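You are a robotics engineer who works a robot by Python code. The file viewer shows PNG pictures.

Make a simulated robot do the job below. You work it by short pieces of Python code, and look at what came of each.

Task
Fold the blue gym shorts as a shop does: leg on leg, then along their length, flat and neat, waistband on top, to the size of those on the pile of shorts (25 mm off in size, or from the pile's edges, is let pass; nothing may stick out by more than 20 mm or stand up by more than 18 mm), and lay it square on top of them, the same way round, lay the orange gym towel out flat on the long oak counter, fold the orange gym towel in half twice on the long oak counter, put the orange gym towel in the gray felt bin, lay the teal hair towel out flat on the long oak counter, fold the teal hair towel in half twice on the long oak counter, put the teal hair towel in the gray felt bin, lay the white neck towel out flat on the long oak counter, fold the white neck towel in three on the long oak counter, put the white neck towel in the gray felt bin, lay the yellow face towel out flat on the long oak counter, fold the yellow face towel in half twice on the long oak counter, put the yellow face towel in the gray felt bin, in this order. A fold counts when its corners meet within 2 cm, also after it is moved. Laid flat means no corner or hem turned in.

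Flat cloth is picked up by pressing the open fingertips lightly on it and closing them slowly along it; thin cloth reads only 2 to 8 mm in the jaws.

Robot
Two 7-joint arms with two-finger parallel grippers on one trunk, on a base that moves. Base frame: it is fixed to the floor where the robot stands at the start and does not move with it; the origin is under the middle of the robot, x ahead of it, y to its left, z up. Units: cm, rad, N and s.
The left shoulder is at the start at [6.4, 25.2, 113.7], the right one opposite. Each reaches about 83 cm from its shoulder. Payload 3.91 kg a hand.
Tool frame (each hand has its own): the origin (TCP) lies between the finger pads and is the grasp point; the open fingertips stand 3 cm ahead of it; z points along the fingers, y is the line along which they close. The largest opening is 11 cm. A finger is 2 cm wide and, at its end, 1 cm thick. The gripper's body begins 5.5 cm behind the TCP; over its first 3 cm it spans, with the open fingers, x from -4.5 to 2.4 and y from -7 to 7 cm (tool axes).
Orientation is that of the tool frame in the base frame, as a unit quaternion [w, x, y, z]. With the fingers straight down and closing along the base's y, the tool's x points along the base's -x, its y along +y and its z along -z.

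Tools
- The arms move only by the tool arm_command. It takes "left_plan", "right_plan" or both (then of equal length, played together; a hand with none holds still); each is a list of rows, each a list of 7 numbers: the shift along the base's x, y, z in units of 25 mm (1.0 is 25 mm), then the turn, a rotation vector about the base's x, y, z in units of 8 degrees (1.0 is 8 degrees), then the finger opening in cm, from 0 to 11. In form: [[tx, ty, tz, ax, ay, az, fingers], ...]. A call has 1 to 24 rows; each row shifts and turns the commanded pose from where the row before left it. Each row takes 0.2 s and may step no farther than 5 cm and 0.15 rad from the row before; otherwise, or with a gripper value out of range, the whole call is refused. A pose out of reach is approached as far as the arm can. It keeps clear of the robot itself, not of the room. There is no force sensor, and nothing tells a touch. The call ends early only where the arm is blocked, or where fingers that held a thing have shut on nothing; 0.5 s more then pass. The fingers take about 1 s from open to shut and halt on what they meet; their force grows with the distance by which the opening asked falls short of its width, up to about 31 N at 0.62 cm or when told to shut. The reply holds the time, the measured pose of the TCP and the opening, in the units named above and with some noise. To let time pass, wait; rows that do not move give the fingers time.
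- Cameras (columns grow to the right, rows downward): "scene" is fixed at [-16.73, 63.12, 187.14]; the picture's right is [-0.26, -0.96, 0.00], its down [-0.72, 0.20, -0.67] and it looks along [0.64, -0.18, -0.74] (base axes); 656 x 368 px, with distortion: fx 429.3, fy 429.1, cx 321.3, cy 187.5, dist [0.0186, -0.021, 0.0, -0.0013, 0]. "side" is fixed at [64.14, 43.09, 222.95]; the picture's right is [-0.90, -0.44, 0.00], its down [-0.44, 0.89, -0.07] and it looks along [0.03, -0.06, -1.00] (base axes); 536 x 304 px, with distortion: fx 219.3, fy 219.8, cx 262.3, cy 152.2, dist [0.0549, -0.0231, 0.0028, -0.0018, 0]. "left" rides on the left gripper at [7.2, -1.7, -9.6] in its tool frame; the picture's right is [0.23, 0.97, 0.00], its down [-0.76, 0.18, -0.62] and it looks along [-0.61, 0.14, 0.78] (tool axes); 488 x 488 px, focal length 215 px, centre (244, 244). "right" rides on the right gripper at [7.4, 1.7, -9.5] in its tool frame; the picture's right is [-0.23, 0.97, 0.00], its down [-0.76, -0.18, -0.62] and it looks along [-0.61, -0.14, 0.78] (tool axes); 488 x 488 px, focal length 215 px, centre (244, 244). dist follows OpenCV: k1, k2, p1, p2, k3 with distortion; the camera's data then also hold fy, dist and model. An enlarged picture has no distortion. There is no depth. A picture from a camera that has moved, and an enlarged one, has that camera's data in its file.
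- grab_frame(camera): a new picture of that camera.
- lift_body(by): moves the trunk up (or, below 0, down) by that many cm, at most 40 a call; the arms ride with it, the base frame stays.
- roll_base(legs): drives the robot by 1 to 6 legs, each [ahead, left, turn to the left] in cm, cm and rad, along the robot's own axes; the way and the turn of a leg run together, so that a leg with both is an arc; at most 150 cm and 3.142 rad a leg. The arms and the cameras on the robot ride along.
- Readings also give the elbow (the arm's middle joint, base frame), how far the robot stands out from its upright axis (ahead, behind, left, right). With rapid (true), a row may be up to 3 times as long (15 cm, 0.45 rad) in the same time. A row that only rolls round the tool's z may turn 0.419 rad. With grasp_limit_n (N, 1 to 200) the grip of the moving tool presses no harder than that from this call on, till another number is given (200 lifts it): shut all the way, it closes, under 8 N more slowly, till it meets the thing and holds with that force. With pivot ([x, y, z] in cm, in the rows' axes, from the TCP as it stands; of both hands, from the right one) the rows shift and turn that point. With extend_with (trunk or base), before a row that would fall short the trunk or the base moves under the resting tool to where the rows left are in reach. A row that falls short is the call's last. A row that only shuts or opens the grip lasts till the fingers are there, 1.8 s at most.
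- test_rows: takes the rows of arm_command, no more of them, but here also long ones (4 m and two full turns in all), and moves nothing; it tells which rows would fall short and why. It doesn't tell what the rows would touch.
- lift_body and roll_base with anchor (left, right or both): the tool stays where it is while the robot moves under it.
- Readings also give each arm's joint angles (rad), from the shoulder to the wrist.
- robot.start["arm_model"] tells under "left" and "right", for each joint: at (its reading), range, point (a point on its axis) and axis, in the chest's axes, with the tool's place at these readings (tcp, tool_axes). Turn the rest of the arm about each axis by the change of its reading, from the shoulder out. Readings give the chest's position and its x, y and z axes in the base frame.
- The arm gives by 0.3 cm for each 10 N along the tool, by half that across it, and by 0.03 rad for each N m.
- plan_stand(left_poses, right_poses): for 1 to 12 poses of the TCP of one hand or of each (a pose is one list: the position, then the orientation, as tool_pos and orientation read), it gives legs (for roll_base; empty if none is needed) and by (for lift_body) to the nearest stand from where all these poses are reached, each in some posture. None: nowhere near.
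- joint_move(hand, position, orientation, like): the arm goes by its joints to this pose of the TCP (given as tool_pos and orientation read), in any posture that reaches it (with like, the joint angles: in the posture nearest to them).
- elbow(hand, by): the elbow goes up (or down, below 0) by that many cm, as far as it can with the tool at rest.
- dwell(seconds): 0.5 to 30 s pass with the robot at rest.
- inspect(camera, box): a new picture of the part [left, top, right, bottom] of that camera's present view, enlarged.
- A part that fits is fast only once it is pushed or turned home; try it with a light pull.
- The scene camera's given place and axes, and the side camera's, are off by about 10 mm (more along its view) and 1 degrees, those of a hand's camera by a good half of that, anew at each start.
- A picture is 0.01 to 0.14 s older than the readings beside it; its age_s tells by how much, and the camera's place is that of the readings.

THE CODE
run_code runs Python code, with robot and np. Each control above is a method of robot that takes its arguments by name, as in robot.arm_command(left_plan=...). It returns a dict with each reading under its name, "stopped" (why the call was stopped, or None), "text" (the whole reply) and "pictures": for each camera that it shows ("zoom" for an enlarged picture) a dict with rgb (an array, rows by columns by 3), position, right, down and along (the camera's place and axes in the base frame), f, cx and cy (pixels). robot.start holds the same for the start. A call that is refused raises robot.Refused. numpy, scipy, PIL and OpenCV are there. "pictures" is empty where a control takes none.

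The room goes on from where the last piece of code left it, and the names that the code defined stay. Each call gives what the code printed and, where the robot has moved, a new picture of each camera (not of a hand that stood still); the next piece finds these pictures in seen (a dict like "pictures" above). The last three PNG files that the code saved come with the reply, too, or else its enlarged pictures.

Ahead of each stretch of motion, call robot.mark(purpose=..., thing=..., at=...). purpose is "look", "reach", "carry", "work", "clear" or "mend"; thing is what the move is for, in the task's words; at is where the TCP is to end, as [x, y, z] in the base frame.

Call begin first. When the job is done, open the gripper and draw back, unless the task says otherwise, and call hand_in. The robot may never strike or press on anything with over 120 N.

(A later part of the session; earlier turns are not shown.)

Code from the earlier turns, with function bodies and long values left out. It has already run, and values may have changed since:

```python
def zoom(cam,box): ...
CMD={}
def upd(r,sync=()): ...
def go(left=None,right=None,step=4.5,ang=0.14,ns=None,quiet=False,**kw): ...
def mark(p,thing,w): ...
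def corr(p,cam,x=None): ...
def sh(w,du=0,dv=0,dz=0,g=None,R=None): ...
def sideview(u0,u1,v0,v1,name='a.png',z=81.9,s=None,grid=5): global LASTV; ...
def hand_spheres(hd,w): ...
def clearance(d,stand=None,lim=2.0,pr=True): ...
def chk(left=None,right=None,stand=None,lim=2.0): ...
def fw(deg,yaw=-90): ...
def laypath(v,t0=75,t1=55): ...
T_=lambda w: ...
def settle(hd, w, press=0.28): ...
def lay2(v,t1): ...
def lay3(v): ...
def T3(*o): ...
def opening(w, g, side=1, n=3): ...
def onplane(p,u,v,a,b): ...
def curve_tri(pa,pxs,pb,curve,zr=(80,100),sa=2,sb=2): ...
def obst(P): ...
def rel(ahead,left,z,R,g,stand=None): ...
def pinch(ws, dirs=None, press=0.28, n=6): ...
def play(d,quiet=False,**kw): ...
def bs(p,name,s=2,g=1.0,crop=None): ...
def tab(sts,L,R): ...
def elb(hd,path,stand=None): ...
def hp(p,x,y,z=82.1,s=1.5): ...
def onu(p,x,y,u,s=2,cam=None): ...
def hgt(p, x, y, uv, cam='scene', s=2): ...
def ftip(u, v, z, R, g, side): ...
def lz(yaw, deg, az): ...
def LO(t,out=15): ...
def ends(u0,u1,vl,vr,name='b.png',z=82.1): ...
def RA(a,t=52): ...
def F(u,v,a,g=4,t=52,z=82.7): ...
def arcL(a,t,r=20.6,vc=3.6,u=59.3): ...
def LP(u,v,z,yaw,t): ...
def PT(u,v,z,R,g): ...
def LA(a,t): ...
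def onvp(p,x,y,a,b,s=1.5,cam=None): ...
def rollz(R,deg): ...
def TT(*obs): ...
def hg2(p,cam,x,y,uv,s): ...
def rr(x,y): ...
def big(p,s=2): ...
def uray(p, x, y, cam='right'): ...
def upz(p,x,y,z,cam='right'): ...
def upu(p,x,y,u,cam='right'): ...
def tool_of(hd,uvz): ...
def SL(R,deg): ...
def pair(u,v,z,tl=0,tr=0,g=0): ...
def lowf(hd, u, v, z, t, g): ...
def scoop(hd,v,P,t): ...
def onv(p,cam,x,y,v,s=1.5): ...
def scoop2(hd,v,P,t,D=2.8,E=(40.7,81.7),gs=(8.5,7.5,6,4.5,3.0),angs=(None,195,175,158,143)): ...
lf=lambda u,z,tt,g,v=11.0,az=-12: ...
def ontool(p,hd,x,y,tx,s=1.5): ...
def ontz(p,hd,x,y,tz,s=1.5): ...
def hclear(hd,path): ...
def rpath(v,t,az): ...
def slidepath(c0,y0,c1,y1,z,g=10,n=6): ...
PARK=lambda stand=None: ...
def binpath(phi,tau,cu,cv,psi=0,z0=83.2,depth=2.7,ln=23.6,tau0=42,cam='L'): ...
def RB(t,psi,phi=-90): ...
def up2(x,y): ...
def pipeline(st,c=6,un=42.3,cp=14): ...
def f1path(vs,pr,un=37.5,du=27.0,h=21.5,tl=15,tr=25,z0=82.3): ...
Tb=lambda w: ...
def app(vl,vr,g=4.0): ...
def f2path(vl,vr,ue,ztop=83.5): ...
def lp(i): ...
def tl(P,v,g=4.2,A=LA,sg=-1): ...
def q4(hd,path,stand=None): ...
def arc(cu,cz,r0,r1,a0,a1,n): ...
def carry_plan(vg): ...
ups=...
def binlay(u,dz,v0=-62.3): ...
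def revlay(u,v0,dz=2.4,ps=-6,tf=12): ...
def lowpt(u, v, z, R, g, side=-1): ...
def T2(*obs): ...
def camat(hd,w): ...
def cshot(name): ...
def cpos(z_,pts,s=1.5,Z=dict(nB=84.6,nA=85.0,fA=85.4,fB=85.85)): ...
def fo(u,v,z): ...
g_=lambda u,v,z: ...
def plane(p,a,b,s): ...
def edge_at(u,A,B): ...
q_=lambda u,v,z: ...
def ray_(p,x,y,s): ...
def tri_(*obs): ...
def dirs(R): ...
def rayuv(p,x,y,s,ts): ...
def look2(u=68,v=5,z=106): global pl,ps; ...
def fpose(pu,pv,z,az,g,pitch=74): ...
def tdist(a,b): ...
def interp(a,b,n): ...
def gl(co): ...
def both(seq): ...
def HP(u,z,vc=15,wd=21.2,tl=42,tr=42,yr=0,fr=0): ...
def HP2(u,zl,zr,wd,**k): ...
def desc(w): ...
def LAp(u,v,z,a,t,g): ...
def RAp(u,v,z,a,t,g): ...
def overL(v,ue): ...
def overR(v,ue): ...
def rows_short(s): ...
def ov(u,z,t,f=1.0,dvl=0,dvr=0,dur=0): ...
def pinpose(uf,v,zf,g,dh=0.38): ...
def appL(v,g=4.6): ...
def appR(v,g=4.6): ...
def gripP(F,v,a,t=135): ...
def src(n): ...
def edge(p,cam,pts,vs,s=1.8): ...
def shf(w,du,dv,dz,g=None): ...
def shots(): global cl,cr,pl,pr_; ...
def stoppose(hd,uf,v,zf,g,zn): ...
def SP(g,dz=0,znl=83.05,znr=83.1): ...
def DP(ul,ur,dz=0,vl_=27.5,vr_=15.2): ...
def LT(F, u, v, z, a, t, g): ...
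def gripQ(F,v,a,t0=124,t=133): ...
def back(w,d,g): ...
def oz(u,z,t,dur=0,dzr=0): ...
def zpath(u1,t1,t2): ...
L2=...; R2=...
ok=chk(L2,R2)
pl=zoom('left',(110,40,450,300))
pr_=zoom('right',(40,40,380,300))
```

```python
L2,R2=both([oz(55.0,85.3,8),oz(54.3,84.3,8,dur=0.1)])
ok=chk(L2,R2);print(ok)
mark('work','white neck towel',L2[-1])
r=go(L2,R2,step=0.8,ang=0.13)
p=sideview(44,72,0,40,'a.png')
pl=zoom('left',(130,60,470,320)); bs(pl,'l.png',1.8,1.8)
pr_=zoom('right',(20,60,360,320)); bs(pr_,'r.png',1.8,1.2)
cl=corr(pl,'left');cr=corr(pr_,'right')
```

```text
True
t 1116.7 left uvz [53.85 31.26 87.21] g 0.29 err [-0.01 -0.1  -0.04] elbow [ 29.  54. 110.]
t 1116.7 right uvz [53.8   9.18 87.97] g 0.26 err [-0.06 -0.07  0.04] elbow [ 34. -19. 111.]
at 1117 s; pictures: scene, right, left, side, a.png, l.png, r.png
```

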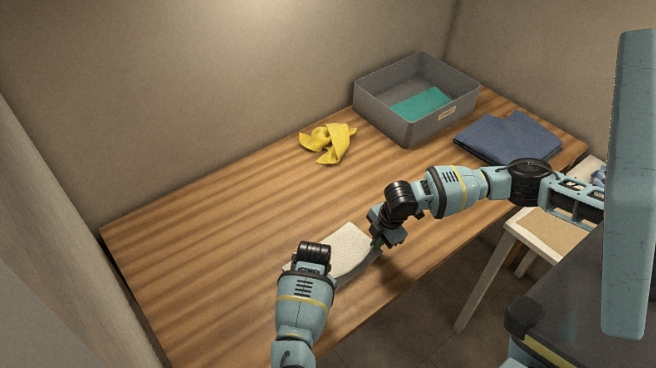

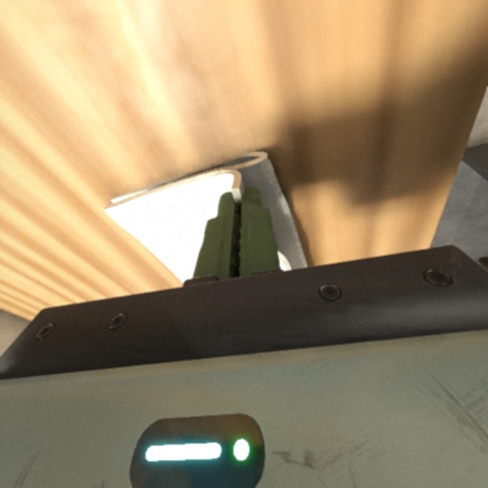

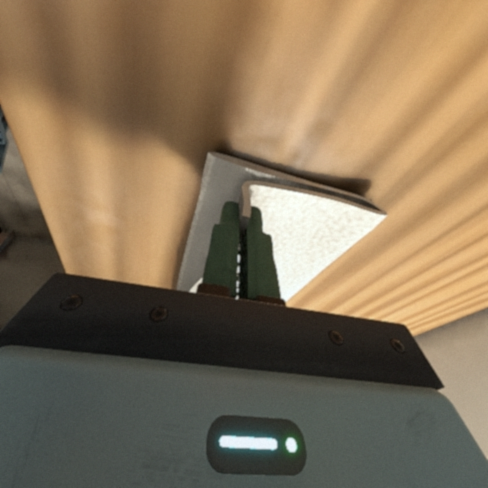

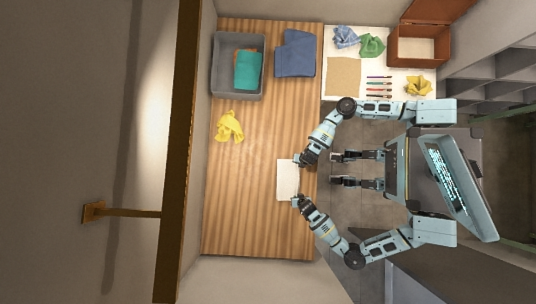

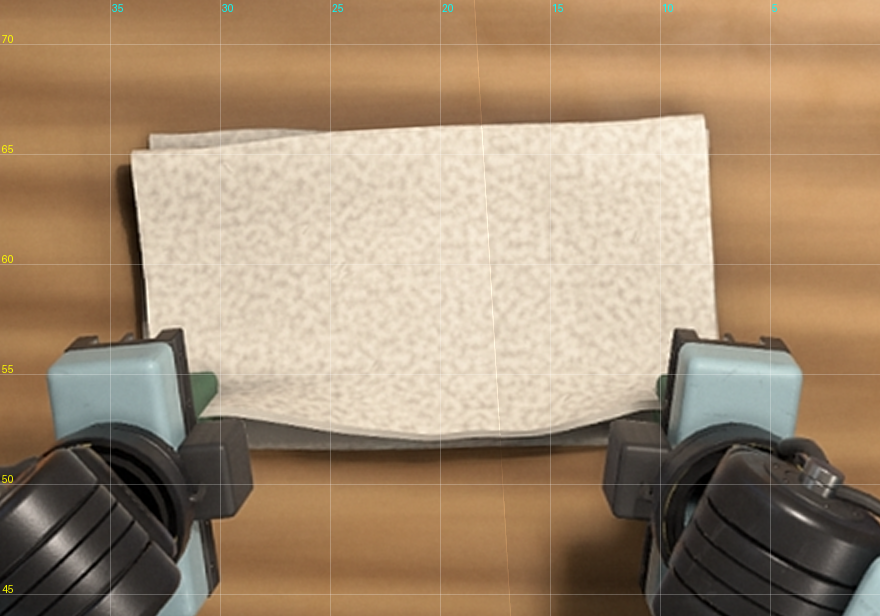

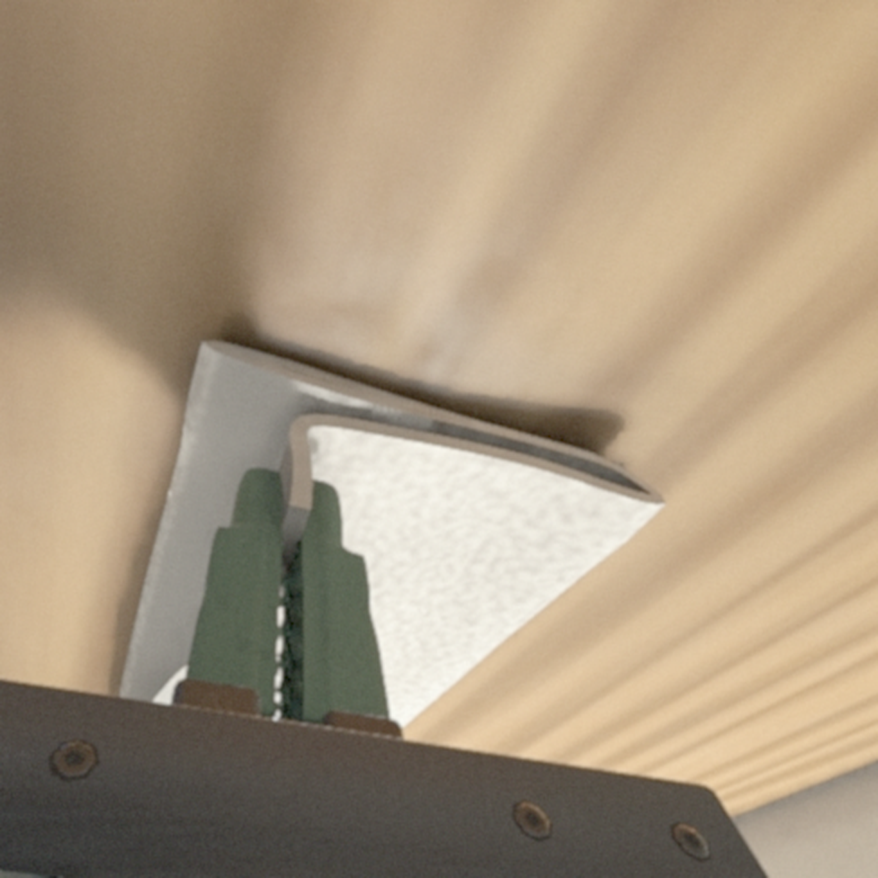

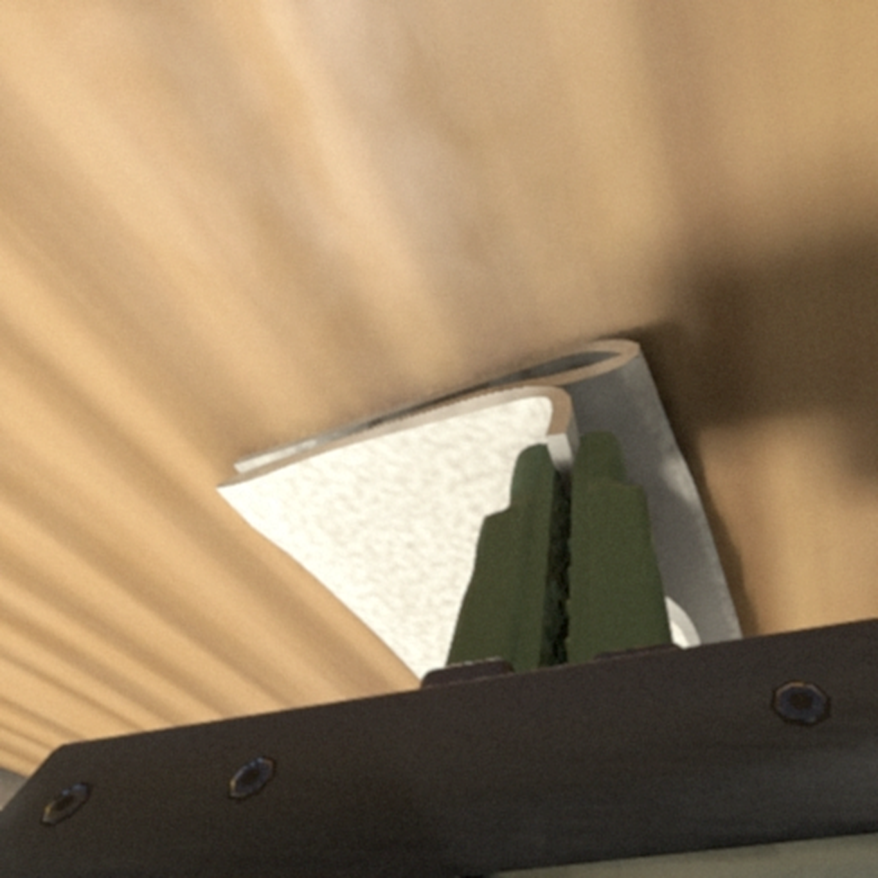

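```python
a,b=sh(CMD['left'],du=0.3),CMD['right']
oa=opening(a,4.6,+1,4);ob=opening(b,4.6,-1,4)
L2=[a]+oa;R2=[b]+ob
L3=[sh(oa[-1],dz=1.5,du=-0.3),sh(oa[-1],dz=7,du=-1)];R3=[sh(ob[-1],dz=1.5,du=-0.3),sh(ob[-1],dz=7,du=-1)]
ok=chk(L2+L3,R2+R3);print(ok)
mark('clear','white neck towel',L3[-1])
r=go(L2,R2,step=0.8,ang=0.13)
p=sideview(44,72,0,40,'a.png')
pl=zoom('left',(130,60,470,320)); bs(pl,'l.png',1.8,1.8)
pr_=zoom('right',(20,60,360,320)); bs(pr_,'r.png',1.8,1.2)
cl=corr(pl,'left');cr=corr(pr_,'right')
```

```text
True
t 1118.2 left uvz [52.24 31.   87.  ] g 4.64 err [-0.   -0.13  0.01] elbow [ 28.  55. 110.]
t 1118.2 right uvz [51.9   9.43 87.66] g 4.58 err [-0.04 -0.05 -0.02] elbow [ 34. -20. 110.]
at 1118 s; pictures: scene, right, left, side, a.png, l.png, r.png
```

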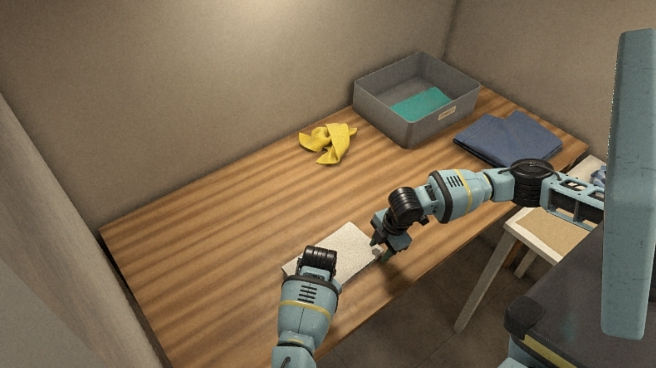

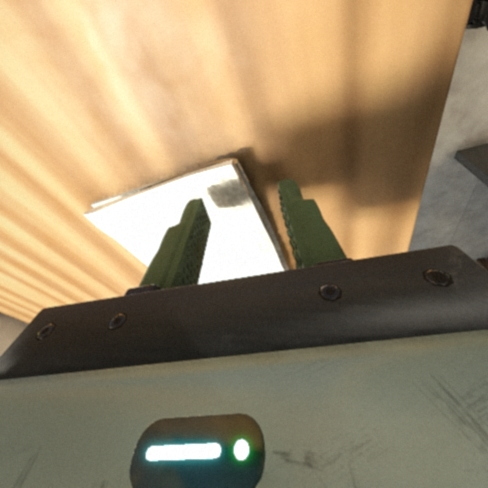

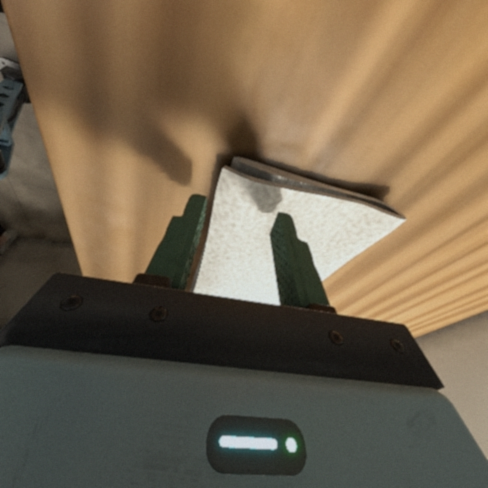

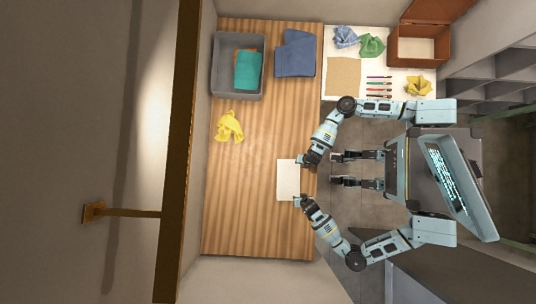

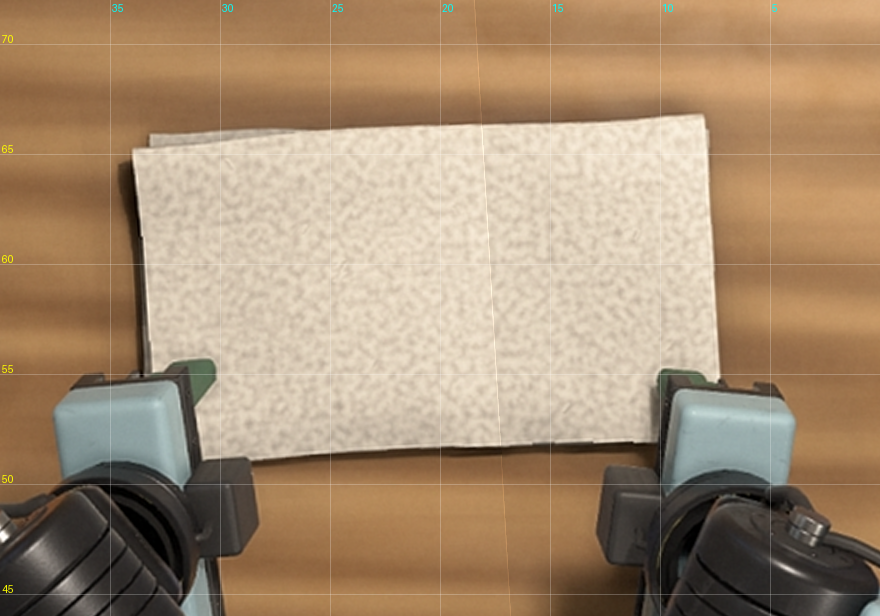

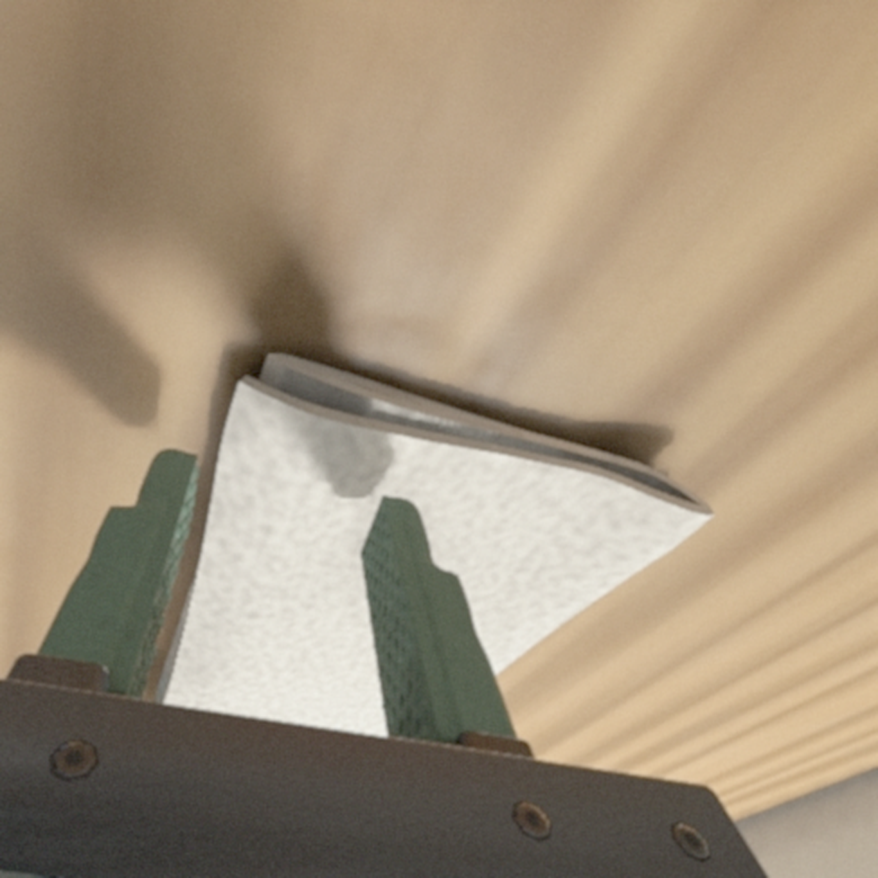

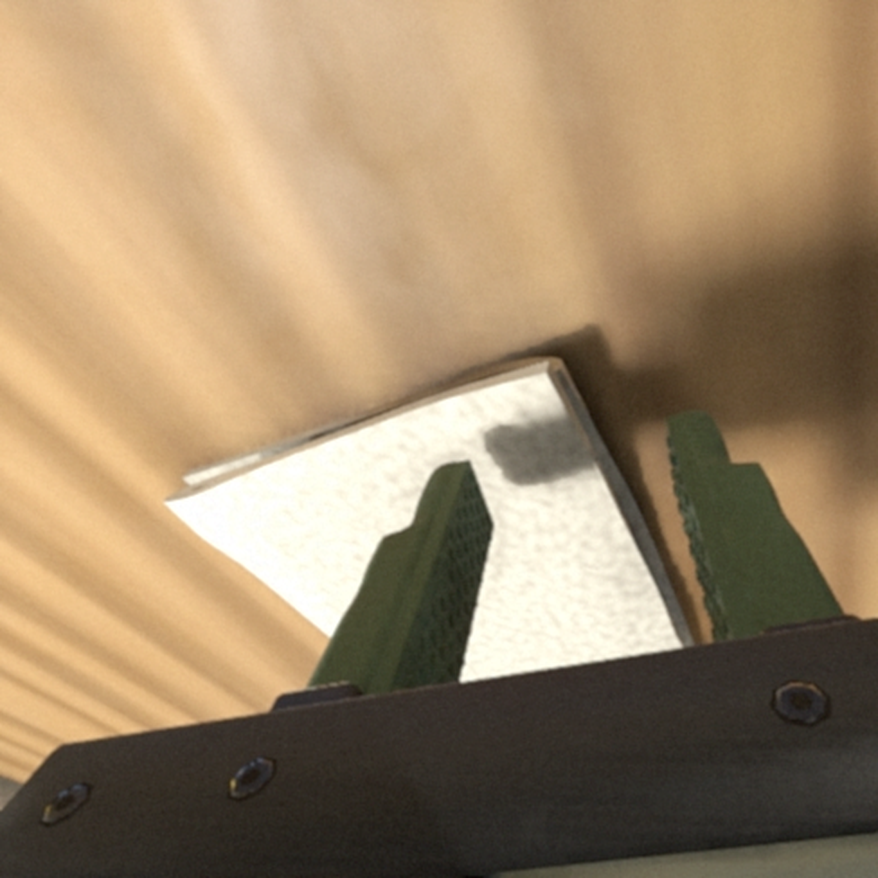

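```python
r=go(L3,R3,step=[1,3],ang=0.13)
r=robot.dwell(seconds=1.5); upd(r)
p=sideview(44,72,0,40,'a.png')
pl=zoom('left',(150,40,430,260)); bs(pl,'l.png',1.8,1.8)
ps=zoom('scene',(265,210,395,320)); bs(ps,'b.png',1.5,1.2)
cl=corr(pl,'left'); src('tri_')
```

```text
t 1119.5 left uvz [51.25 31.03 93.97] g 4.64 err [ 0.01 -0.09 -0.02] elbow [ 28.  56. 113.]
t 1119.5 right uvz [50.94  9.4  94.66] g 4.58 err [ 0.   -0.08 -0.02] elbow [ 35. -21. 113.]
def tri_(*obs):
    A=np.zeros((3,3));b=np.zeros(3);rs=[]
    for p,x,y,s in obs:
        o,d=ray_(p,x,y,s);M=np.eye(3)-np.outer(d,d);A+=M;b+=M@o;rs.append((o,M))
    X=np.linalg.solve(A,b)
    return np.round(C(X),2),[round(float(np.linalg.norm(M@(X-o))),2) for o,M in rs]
at 1121 s; pictures: scene, right, left, side, a.png, l.png, b.png
```

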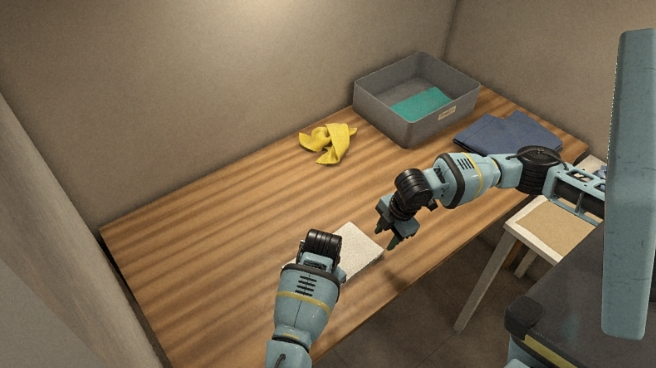

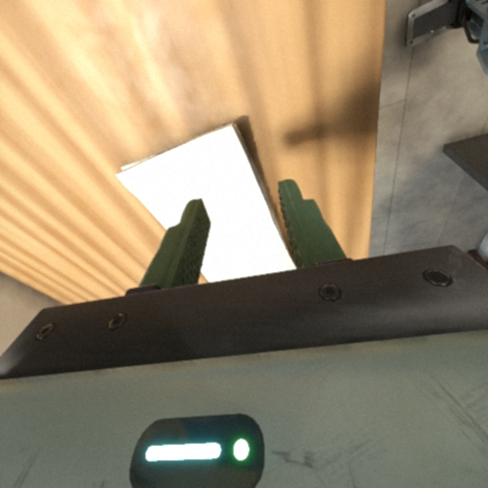

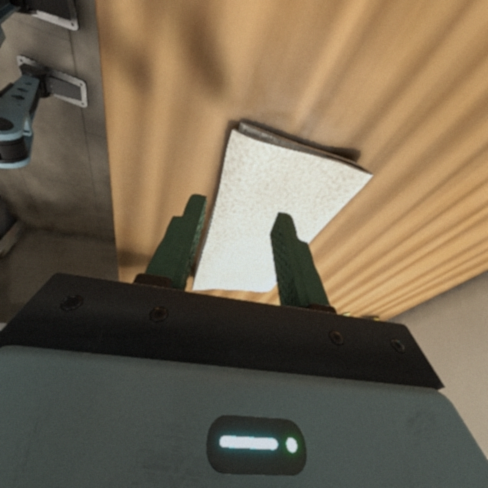

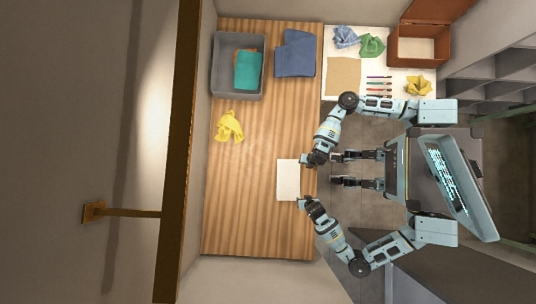

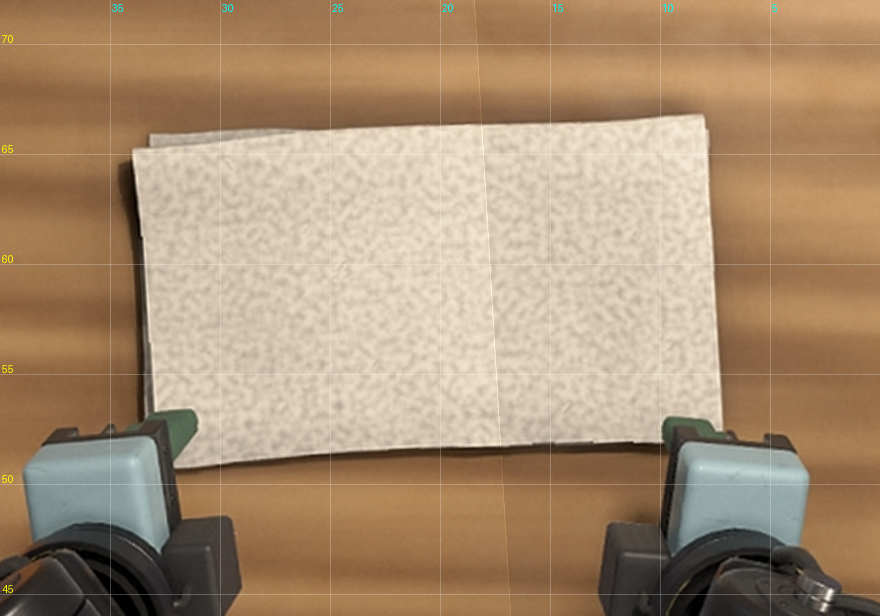

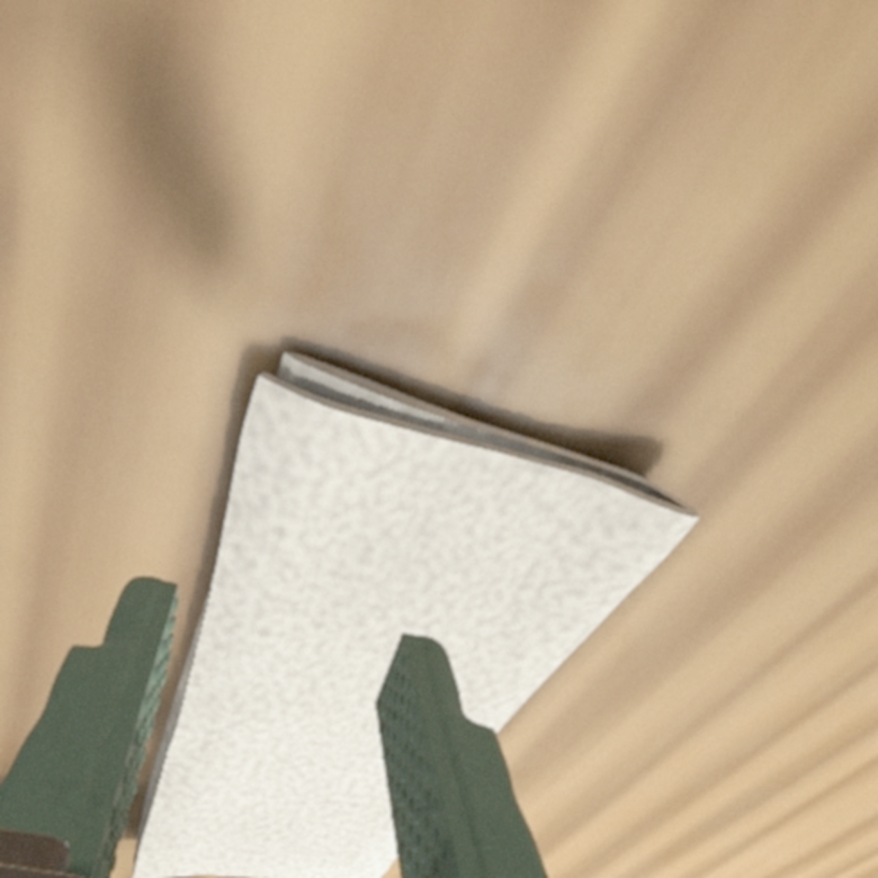

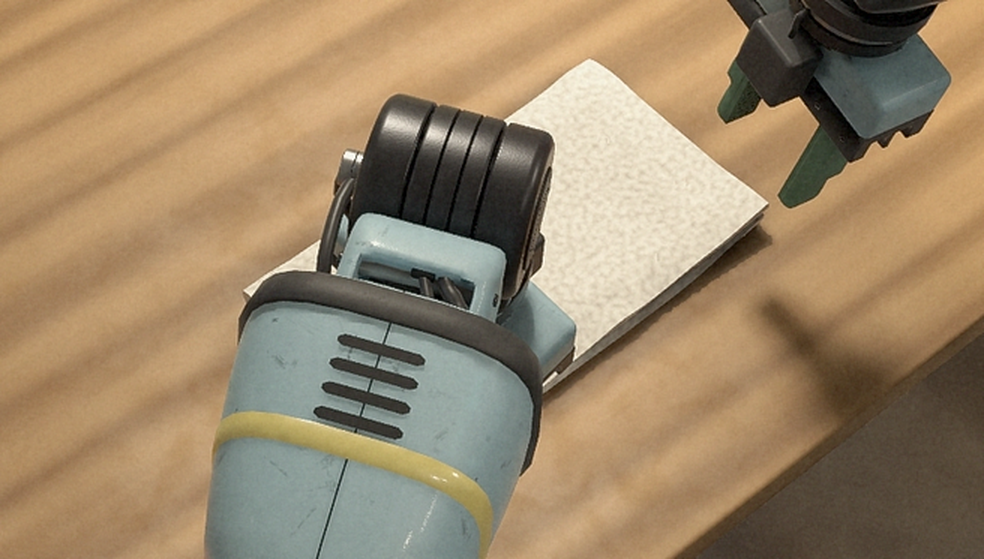

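```python
for nm,x,y in [('B',698,516),('A',284,352),('hem',259,375)]:
    print(nm,[list(hp(cl,x,y,z,1.8).round(1))+[z] for z in (82,82.5,83,83.5,84,84.5)])
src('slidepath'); print(ups); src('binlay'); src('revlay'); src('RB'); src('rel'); print(PARK); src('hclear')
```

```text
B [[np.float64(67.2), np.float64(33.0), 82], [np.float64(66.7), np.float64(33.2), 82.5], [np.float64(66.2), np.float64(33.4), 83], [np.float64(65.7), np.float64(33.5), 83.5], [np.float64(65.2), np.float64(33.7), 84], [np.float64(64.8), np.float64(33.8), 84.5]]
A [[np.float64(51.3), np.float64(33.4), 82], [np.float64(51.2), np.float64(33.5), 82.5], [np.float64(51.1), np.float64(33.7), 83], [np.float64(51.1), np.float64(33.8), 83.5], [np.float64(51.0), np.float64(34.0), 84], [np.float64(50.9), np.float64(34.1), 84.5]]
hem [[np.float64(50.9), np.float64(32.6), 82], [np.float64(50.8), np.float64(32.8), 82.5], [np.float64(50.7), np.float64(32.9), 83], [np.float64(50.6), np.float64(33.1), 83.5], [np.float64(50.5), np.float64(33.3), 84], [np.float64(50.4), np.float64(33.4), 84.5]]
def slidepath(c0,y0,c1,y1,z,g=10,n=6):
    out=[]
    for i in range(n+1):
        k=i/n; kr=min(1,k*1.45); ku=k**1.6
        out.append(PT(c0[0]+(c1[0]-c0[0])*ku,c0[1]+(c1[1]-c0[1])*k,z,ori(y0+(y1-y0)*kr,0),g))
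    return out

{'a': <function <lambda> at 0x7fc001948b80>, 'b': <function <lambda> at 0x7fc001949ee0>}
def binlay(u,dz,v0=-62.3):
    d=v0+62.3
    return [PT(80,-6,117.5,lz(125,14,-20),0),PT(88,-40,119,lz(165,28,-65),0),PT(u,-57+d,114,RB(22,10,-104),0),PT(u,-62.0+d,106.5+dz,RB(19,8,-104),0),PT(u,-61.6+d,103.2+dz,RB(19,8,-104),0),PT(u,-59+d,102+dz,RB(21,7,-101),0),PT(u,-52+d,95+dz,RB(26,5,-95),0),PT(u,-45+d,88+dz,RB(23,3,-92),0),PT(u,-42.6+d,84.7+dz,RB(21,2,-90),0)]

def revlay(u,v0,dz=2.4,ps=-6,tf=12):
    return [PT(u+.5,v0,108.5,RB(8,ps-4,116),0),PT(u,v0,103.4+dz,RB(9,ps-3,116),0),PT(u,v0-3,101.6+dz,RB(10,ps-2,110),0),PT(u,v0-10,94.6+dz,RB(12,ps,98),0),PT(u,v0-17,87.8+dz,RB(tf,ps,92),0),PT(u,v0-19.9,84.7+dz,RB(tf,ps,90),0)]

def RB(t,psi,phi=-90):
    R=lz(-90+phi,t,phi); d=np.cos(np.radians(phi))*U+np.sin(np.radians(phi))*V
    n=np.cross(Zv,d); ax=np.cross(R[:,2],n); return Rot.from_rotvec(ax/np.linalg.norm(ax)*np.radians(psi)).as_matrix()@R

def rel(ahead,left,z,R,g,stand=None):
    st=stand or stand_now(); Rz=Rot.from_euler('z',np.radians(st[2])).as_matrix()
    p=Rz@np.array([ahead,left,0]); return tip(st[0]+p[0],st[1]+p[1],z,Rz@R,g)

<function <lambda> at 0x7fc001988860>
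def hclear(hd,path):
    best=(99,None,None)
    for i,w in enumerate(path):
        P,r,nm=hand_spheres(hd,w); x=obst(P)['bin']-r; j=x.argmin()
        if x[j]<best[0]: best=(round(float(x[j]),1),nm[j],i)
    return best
at 1121 s; pictures: none, as the robot has not moved
```

```python
L2=[LAp(62.5,32,87,0,14,0),LAp(63.5,32.2,84.3,0,14,0),LAp(64.3,32.1,83.0,0,14,0)]
L3=[LAp(64.3,32.1,84.8,0,14,0),LAp(60,35,96,0,14,0)]
ok=chk(L2+L3);print(ok)
if ok:
    mark('work','white neck towel',L2[-1])
    r=go(L2,step=[4,1.5,0.5]); mark('clear','white neck towel',L3[-1]); r=go(L3,step=[0.9,4])
    p=sideview(44,72,0,40,'a.png')
    pl=zoom('left',(100,40,400,260)); bs(pl,'l.png',1.8,1.8); cl=corr(pl,'left')
import linecache
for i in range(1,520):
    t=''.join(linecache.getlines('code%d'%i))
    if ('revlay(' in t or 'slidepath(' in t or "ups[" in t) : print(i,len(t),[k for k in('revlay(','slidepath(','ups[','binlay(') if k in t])
```

```text
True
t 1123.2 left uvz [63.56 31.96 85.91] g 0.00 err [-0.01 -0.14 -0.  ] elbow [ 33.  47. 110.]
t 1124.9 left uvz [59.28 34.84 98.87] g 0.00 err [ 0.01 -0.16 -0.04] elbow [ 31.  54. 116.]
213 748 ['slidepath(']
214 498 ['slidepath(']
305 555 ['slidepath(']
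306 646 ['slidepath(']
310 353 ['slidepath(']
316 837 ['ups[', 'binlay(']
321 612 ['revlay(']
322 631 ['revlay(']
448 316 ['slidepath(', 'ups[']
at 1125 s; pictures: scene, left, side, a.png, l.png
```

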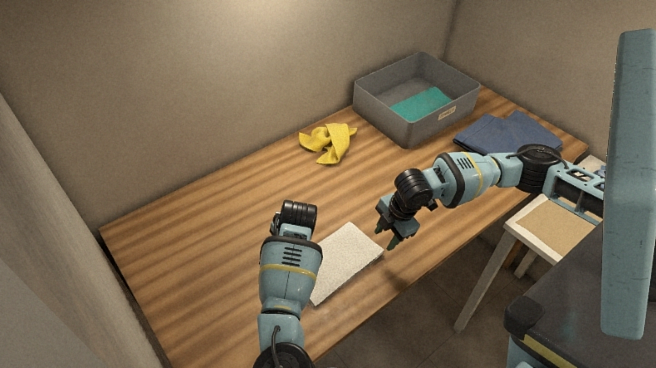

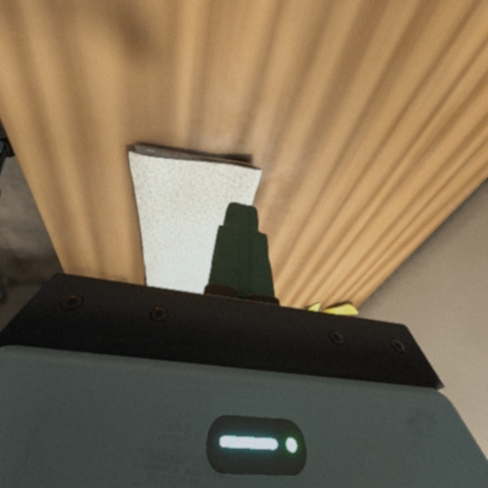

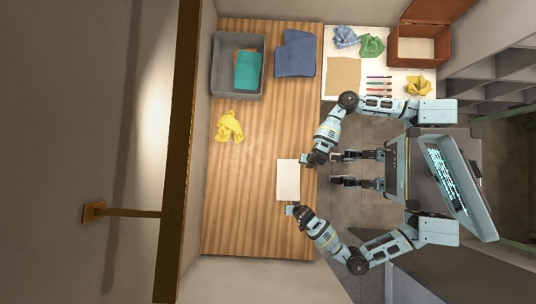

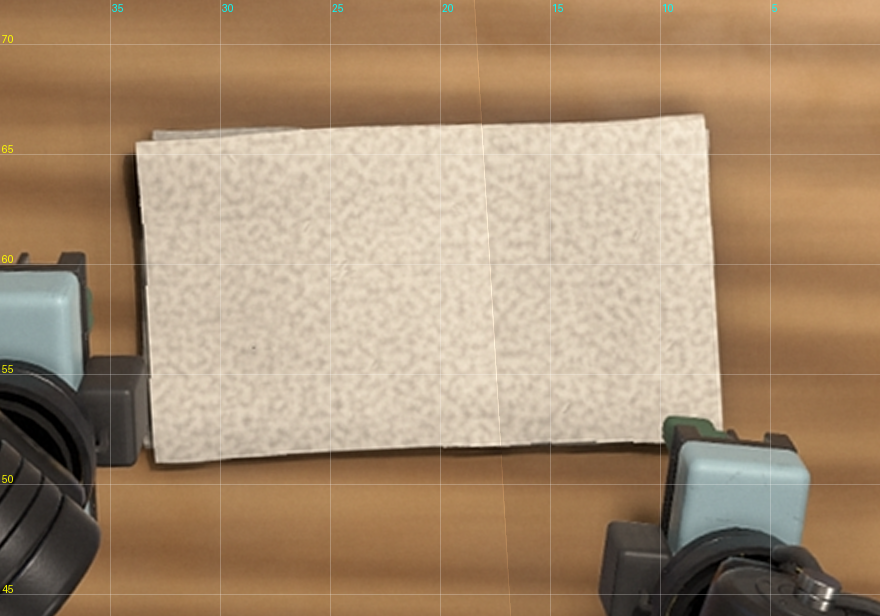

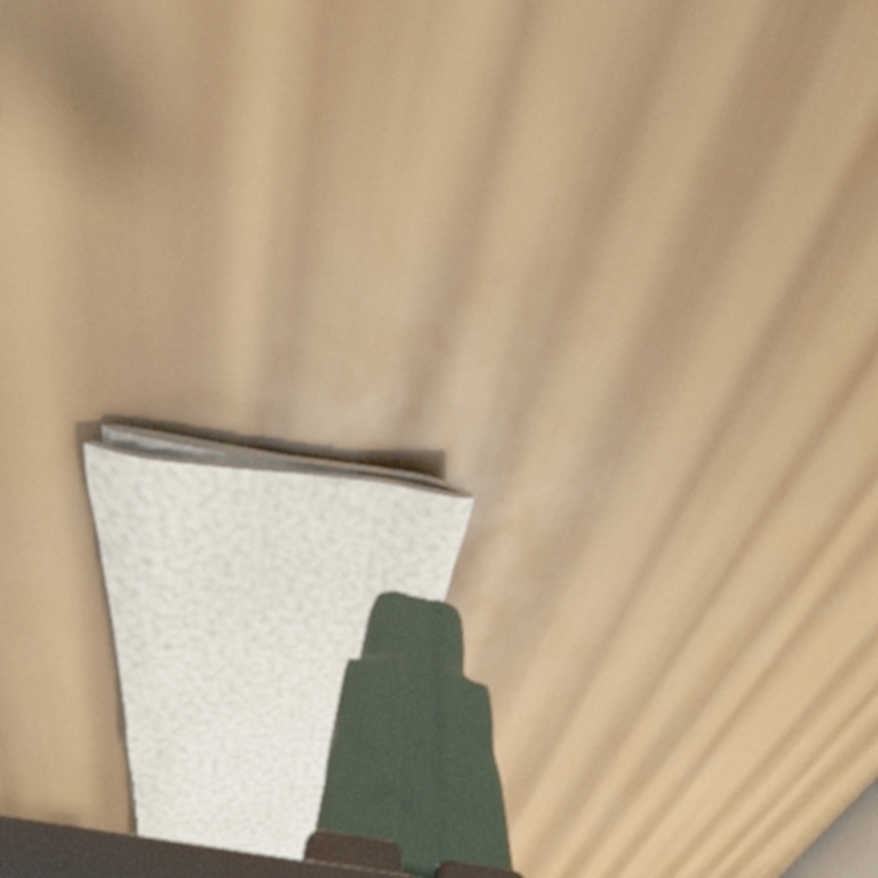

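```python
print('B',[list(map(float,hp(cl,473,496,z,1.8).round(1)))+[z] for z in (82.5,83,83.5,84)])
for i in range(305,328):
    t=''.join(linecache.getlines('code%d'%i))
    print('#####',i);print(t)
```

```text
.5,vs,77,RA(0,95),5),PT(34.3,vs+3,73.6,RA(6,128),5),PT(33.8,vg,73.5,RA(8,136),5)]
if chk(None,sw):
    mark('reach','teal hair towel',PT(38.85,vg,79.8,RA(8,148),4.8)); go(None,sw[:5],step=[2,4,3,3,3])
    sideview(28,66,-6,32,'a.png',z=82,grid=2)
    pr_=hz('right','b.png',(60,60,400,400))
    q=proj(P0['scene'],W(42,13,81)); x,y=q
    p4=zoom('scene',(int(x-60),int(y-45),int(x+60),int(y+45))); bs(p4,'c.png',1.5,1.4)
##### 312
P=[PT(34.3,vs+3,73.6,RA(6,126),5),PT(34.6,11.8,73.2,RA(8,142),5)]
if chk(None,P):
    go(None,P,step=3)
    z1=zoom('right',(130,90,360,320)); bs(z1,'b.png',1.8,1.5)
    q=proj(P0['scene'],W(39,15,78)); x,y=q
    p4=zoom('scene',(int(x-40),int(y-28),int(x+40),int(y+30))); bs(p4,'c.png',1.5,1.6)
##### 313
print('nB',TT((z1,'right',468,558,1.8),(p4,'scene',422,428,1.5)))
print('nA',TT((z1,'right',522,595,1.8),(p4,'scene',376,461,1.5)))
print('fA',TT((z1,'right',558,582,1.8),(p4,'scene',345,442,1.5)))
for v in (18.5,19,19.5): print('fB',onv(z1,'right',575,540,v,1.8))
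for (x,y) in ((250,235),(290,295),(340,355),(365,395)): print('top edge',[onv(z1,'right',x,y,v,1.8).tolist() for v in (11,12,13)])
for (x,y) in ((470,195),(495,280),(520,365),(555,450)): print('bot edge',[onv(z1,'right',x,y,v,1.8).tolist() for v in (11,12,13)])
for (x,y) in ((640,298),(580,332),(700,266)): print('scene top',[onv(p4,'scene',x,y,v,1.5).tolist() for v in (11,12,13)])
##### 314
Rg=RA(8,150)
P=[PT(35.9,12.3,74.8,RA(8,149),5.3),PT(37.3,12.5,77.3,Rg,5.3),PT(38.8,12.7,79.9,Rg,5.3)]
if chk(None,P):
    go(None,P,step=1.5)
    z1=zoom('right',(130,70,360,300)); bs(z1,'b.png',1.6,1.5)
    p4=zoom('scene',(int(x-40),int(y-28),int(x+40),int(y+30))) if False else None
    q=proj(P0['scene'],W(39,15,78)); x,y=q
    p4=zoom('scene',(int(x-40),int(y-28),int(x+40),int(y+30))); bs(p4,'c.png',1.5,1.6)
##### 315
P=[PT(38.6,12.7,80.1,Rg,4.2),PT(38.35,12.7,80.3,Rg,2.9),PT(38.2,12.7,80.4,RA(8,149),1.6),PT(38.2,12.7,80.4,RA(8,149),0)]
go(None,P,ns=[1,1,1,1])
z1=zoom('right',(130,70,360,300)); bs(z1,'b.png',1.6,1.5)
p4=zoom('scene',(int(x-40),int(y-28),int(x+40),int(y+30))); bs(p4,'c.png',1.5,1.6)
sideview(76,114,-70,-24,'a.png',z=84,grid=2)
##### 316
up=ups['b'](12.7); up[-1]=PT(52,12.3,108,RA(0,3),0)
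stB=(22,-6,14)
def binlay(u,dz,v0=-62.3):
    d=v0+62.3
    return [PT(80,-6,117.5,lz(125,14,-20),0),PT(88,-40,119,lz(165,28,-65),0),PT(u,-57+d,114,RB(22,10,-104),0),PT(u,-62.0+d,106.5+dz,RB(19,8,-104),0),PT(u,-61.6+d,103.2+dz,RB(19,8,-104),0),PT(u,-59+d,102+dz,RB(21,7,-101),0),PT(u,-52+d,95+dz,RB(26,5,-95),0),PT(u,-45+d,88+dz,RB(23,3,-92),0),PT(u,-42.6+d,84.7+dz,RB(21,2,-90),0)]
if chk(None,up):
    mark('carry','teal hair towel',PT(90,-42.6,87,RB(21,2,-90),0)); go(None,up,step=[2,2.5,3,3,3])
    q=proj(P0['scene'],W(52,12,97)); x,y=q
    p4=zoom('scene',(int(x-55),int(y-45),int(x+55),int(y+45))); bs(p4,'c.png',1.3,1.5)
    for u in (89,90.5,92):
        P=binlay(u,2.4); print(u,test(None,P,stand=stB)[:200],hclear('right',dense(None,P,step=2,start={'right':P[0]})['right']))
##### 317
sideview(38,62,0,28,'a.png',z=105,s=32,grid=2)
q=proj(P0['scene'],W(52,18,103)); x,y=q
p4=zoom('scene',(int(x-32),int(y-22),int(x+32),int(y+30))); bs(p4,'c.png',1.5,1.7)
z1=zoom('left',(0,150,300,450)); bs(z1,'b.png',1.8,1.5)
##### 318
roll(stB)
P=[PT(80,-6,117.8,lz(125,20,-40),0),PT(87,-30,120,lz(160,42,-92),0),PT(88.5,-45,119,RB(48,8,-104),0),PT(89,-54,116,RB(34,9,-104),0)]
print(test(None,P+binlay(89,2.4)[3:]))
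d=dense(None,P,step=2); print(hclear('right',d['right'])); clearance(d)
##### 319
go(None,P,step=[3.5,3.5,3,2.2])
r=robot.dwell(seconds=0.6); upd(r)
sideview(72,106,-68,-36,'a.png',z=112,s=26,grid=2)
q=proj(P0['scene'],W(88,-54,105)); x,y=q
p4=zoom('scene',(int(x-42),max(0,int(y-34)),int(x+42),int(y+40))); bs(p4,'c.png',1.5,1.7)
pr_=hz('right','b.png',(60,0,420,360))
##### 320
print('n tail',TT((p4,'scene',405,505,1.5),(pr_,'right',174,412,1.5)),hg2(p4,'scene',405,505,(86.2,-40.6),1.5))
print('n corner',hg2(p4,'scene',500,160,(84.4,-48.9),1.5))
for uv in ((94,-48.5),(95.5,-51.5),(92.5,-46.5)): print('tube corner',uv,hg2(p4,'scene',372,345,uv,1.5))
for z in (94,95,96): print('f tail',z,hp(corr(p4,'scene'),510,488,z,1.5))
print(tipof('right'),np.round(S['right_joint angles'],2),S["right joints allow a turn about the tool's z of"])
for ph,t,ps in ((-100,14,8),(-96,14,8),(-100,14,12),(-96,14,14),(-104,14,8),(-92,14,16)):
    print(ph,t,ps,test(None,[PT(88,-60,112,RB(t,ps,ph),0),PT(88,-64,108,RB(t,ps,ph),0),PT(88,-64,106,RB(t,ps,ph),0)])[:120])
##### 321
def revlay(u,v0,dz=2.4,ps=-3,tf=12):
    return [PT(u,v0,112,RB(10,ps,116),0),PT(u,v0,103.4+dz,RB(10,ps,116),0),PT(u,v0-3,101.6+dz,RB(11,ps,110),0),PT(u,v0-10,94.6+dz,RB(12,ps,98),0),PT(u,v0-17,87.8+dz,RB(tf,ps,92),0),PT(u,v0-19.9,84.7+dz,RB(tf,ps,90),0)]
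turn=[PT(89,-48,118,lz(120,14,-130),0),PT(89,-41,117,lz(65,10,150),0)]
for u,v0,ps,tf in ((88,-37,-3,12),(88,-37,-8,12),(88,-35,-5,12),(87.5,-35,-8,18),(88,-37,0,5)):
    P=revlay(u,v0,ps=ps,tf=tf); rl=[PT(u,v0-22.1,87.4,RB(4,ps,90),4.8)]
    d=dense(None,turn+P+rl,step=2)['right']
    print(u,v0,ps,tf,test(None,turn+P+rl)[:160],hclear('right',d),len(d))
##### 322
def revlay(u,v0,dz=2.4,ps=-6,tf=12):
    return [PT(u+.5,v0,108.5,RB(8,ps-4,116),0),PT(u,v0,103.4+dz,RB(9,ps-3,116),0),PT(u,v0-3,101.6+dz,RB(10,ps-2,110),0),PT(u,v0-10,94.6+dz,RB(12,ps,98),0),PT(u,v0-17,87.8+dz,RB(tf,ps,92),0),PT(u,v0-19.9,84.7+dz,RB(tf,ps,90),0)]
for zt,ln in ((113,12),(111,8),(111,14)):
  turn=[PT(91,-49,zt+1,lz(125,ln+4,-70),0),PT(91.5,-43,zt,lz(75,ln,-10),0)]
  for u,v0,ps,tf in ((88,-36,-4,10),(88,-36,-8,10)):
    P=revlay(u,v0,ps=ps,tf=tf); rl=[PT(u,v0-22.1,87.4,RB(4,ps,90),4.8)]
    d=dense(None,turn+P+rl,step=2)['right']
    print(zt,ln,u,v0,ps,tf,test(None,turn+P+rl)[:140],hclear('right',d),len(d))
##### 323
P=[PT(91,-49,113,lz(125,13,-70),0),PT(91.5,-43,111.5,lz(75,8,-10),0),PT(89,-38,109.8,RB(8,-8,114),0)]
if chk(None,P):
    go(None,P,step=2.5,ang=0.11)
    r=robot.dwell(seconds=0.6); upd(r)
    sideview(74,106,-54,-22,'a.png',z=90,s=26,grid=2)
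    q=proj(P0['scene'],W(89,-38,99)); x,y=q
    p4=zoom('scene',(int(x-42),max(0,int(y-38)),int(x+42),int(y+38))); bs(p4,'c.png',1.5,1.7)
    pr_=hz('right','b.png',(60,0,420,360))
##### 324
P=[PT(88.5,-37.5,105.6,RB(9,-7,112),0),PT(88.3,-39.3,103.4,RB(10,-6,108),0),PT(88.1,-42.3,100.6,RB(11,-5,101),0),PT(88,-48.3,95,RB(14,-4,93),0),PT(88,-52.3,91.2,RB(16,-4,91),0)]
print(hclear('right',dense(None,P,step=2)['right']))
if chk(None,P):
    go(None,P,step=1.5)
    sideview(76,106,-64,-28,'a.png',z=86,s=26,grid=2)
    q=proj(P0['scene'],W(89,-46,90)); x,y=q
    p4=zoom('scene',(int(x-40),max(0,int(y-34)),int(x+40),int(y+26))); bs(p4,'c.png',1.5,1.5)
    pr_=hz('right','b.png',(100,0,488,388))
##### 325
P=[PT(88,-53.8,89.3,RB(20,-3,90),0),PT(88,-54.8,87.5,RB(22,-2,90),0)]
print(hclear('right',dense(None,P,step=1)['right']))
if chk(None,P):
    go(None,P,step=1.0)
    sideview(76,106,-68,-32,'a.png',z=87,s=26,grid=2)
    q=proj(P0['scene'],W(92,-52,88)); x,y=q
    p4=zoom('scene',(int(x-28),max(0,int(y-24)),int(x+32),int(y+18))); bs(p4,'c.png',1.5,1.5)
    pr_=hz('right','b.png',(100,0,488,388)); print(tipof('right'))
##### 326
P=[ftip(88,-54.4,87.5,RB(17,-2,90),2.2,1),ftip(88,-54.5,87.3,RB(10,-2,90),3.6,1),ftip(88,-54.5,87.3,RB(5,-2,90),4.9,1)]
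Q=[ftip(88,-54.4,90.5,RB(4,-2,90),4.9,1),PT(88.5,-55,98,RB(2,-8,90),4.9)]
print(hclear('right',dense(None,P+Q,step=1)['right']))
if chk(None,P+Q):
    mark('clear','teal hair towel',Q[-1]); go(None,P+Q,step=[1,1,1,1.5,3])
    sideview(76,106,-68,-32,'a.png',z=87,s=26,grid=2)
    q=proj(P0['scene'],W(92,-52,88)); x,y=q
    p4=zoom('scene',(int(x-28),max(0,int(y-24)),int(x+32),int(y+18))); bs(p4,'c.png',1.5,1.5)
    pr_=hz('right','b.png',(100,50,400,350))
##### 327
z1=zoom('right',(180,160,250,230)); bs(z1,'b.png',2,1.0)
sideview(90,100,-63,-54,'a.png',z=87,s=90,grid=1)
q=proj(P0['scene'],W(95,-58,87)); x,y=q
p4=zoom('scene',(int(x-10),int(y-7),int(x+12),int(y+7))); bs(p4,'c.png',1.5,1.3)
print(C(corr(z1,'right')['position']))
at 1125 s; pictures: none, as the robot has not moved
```

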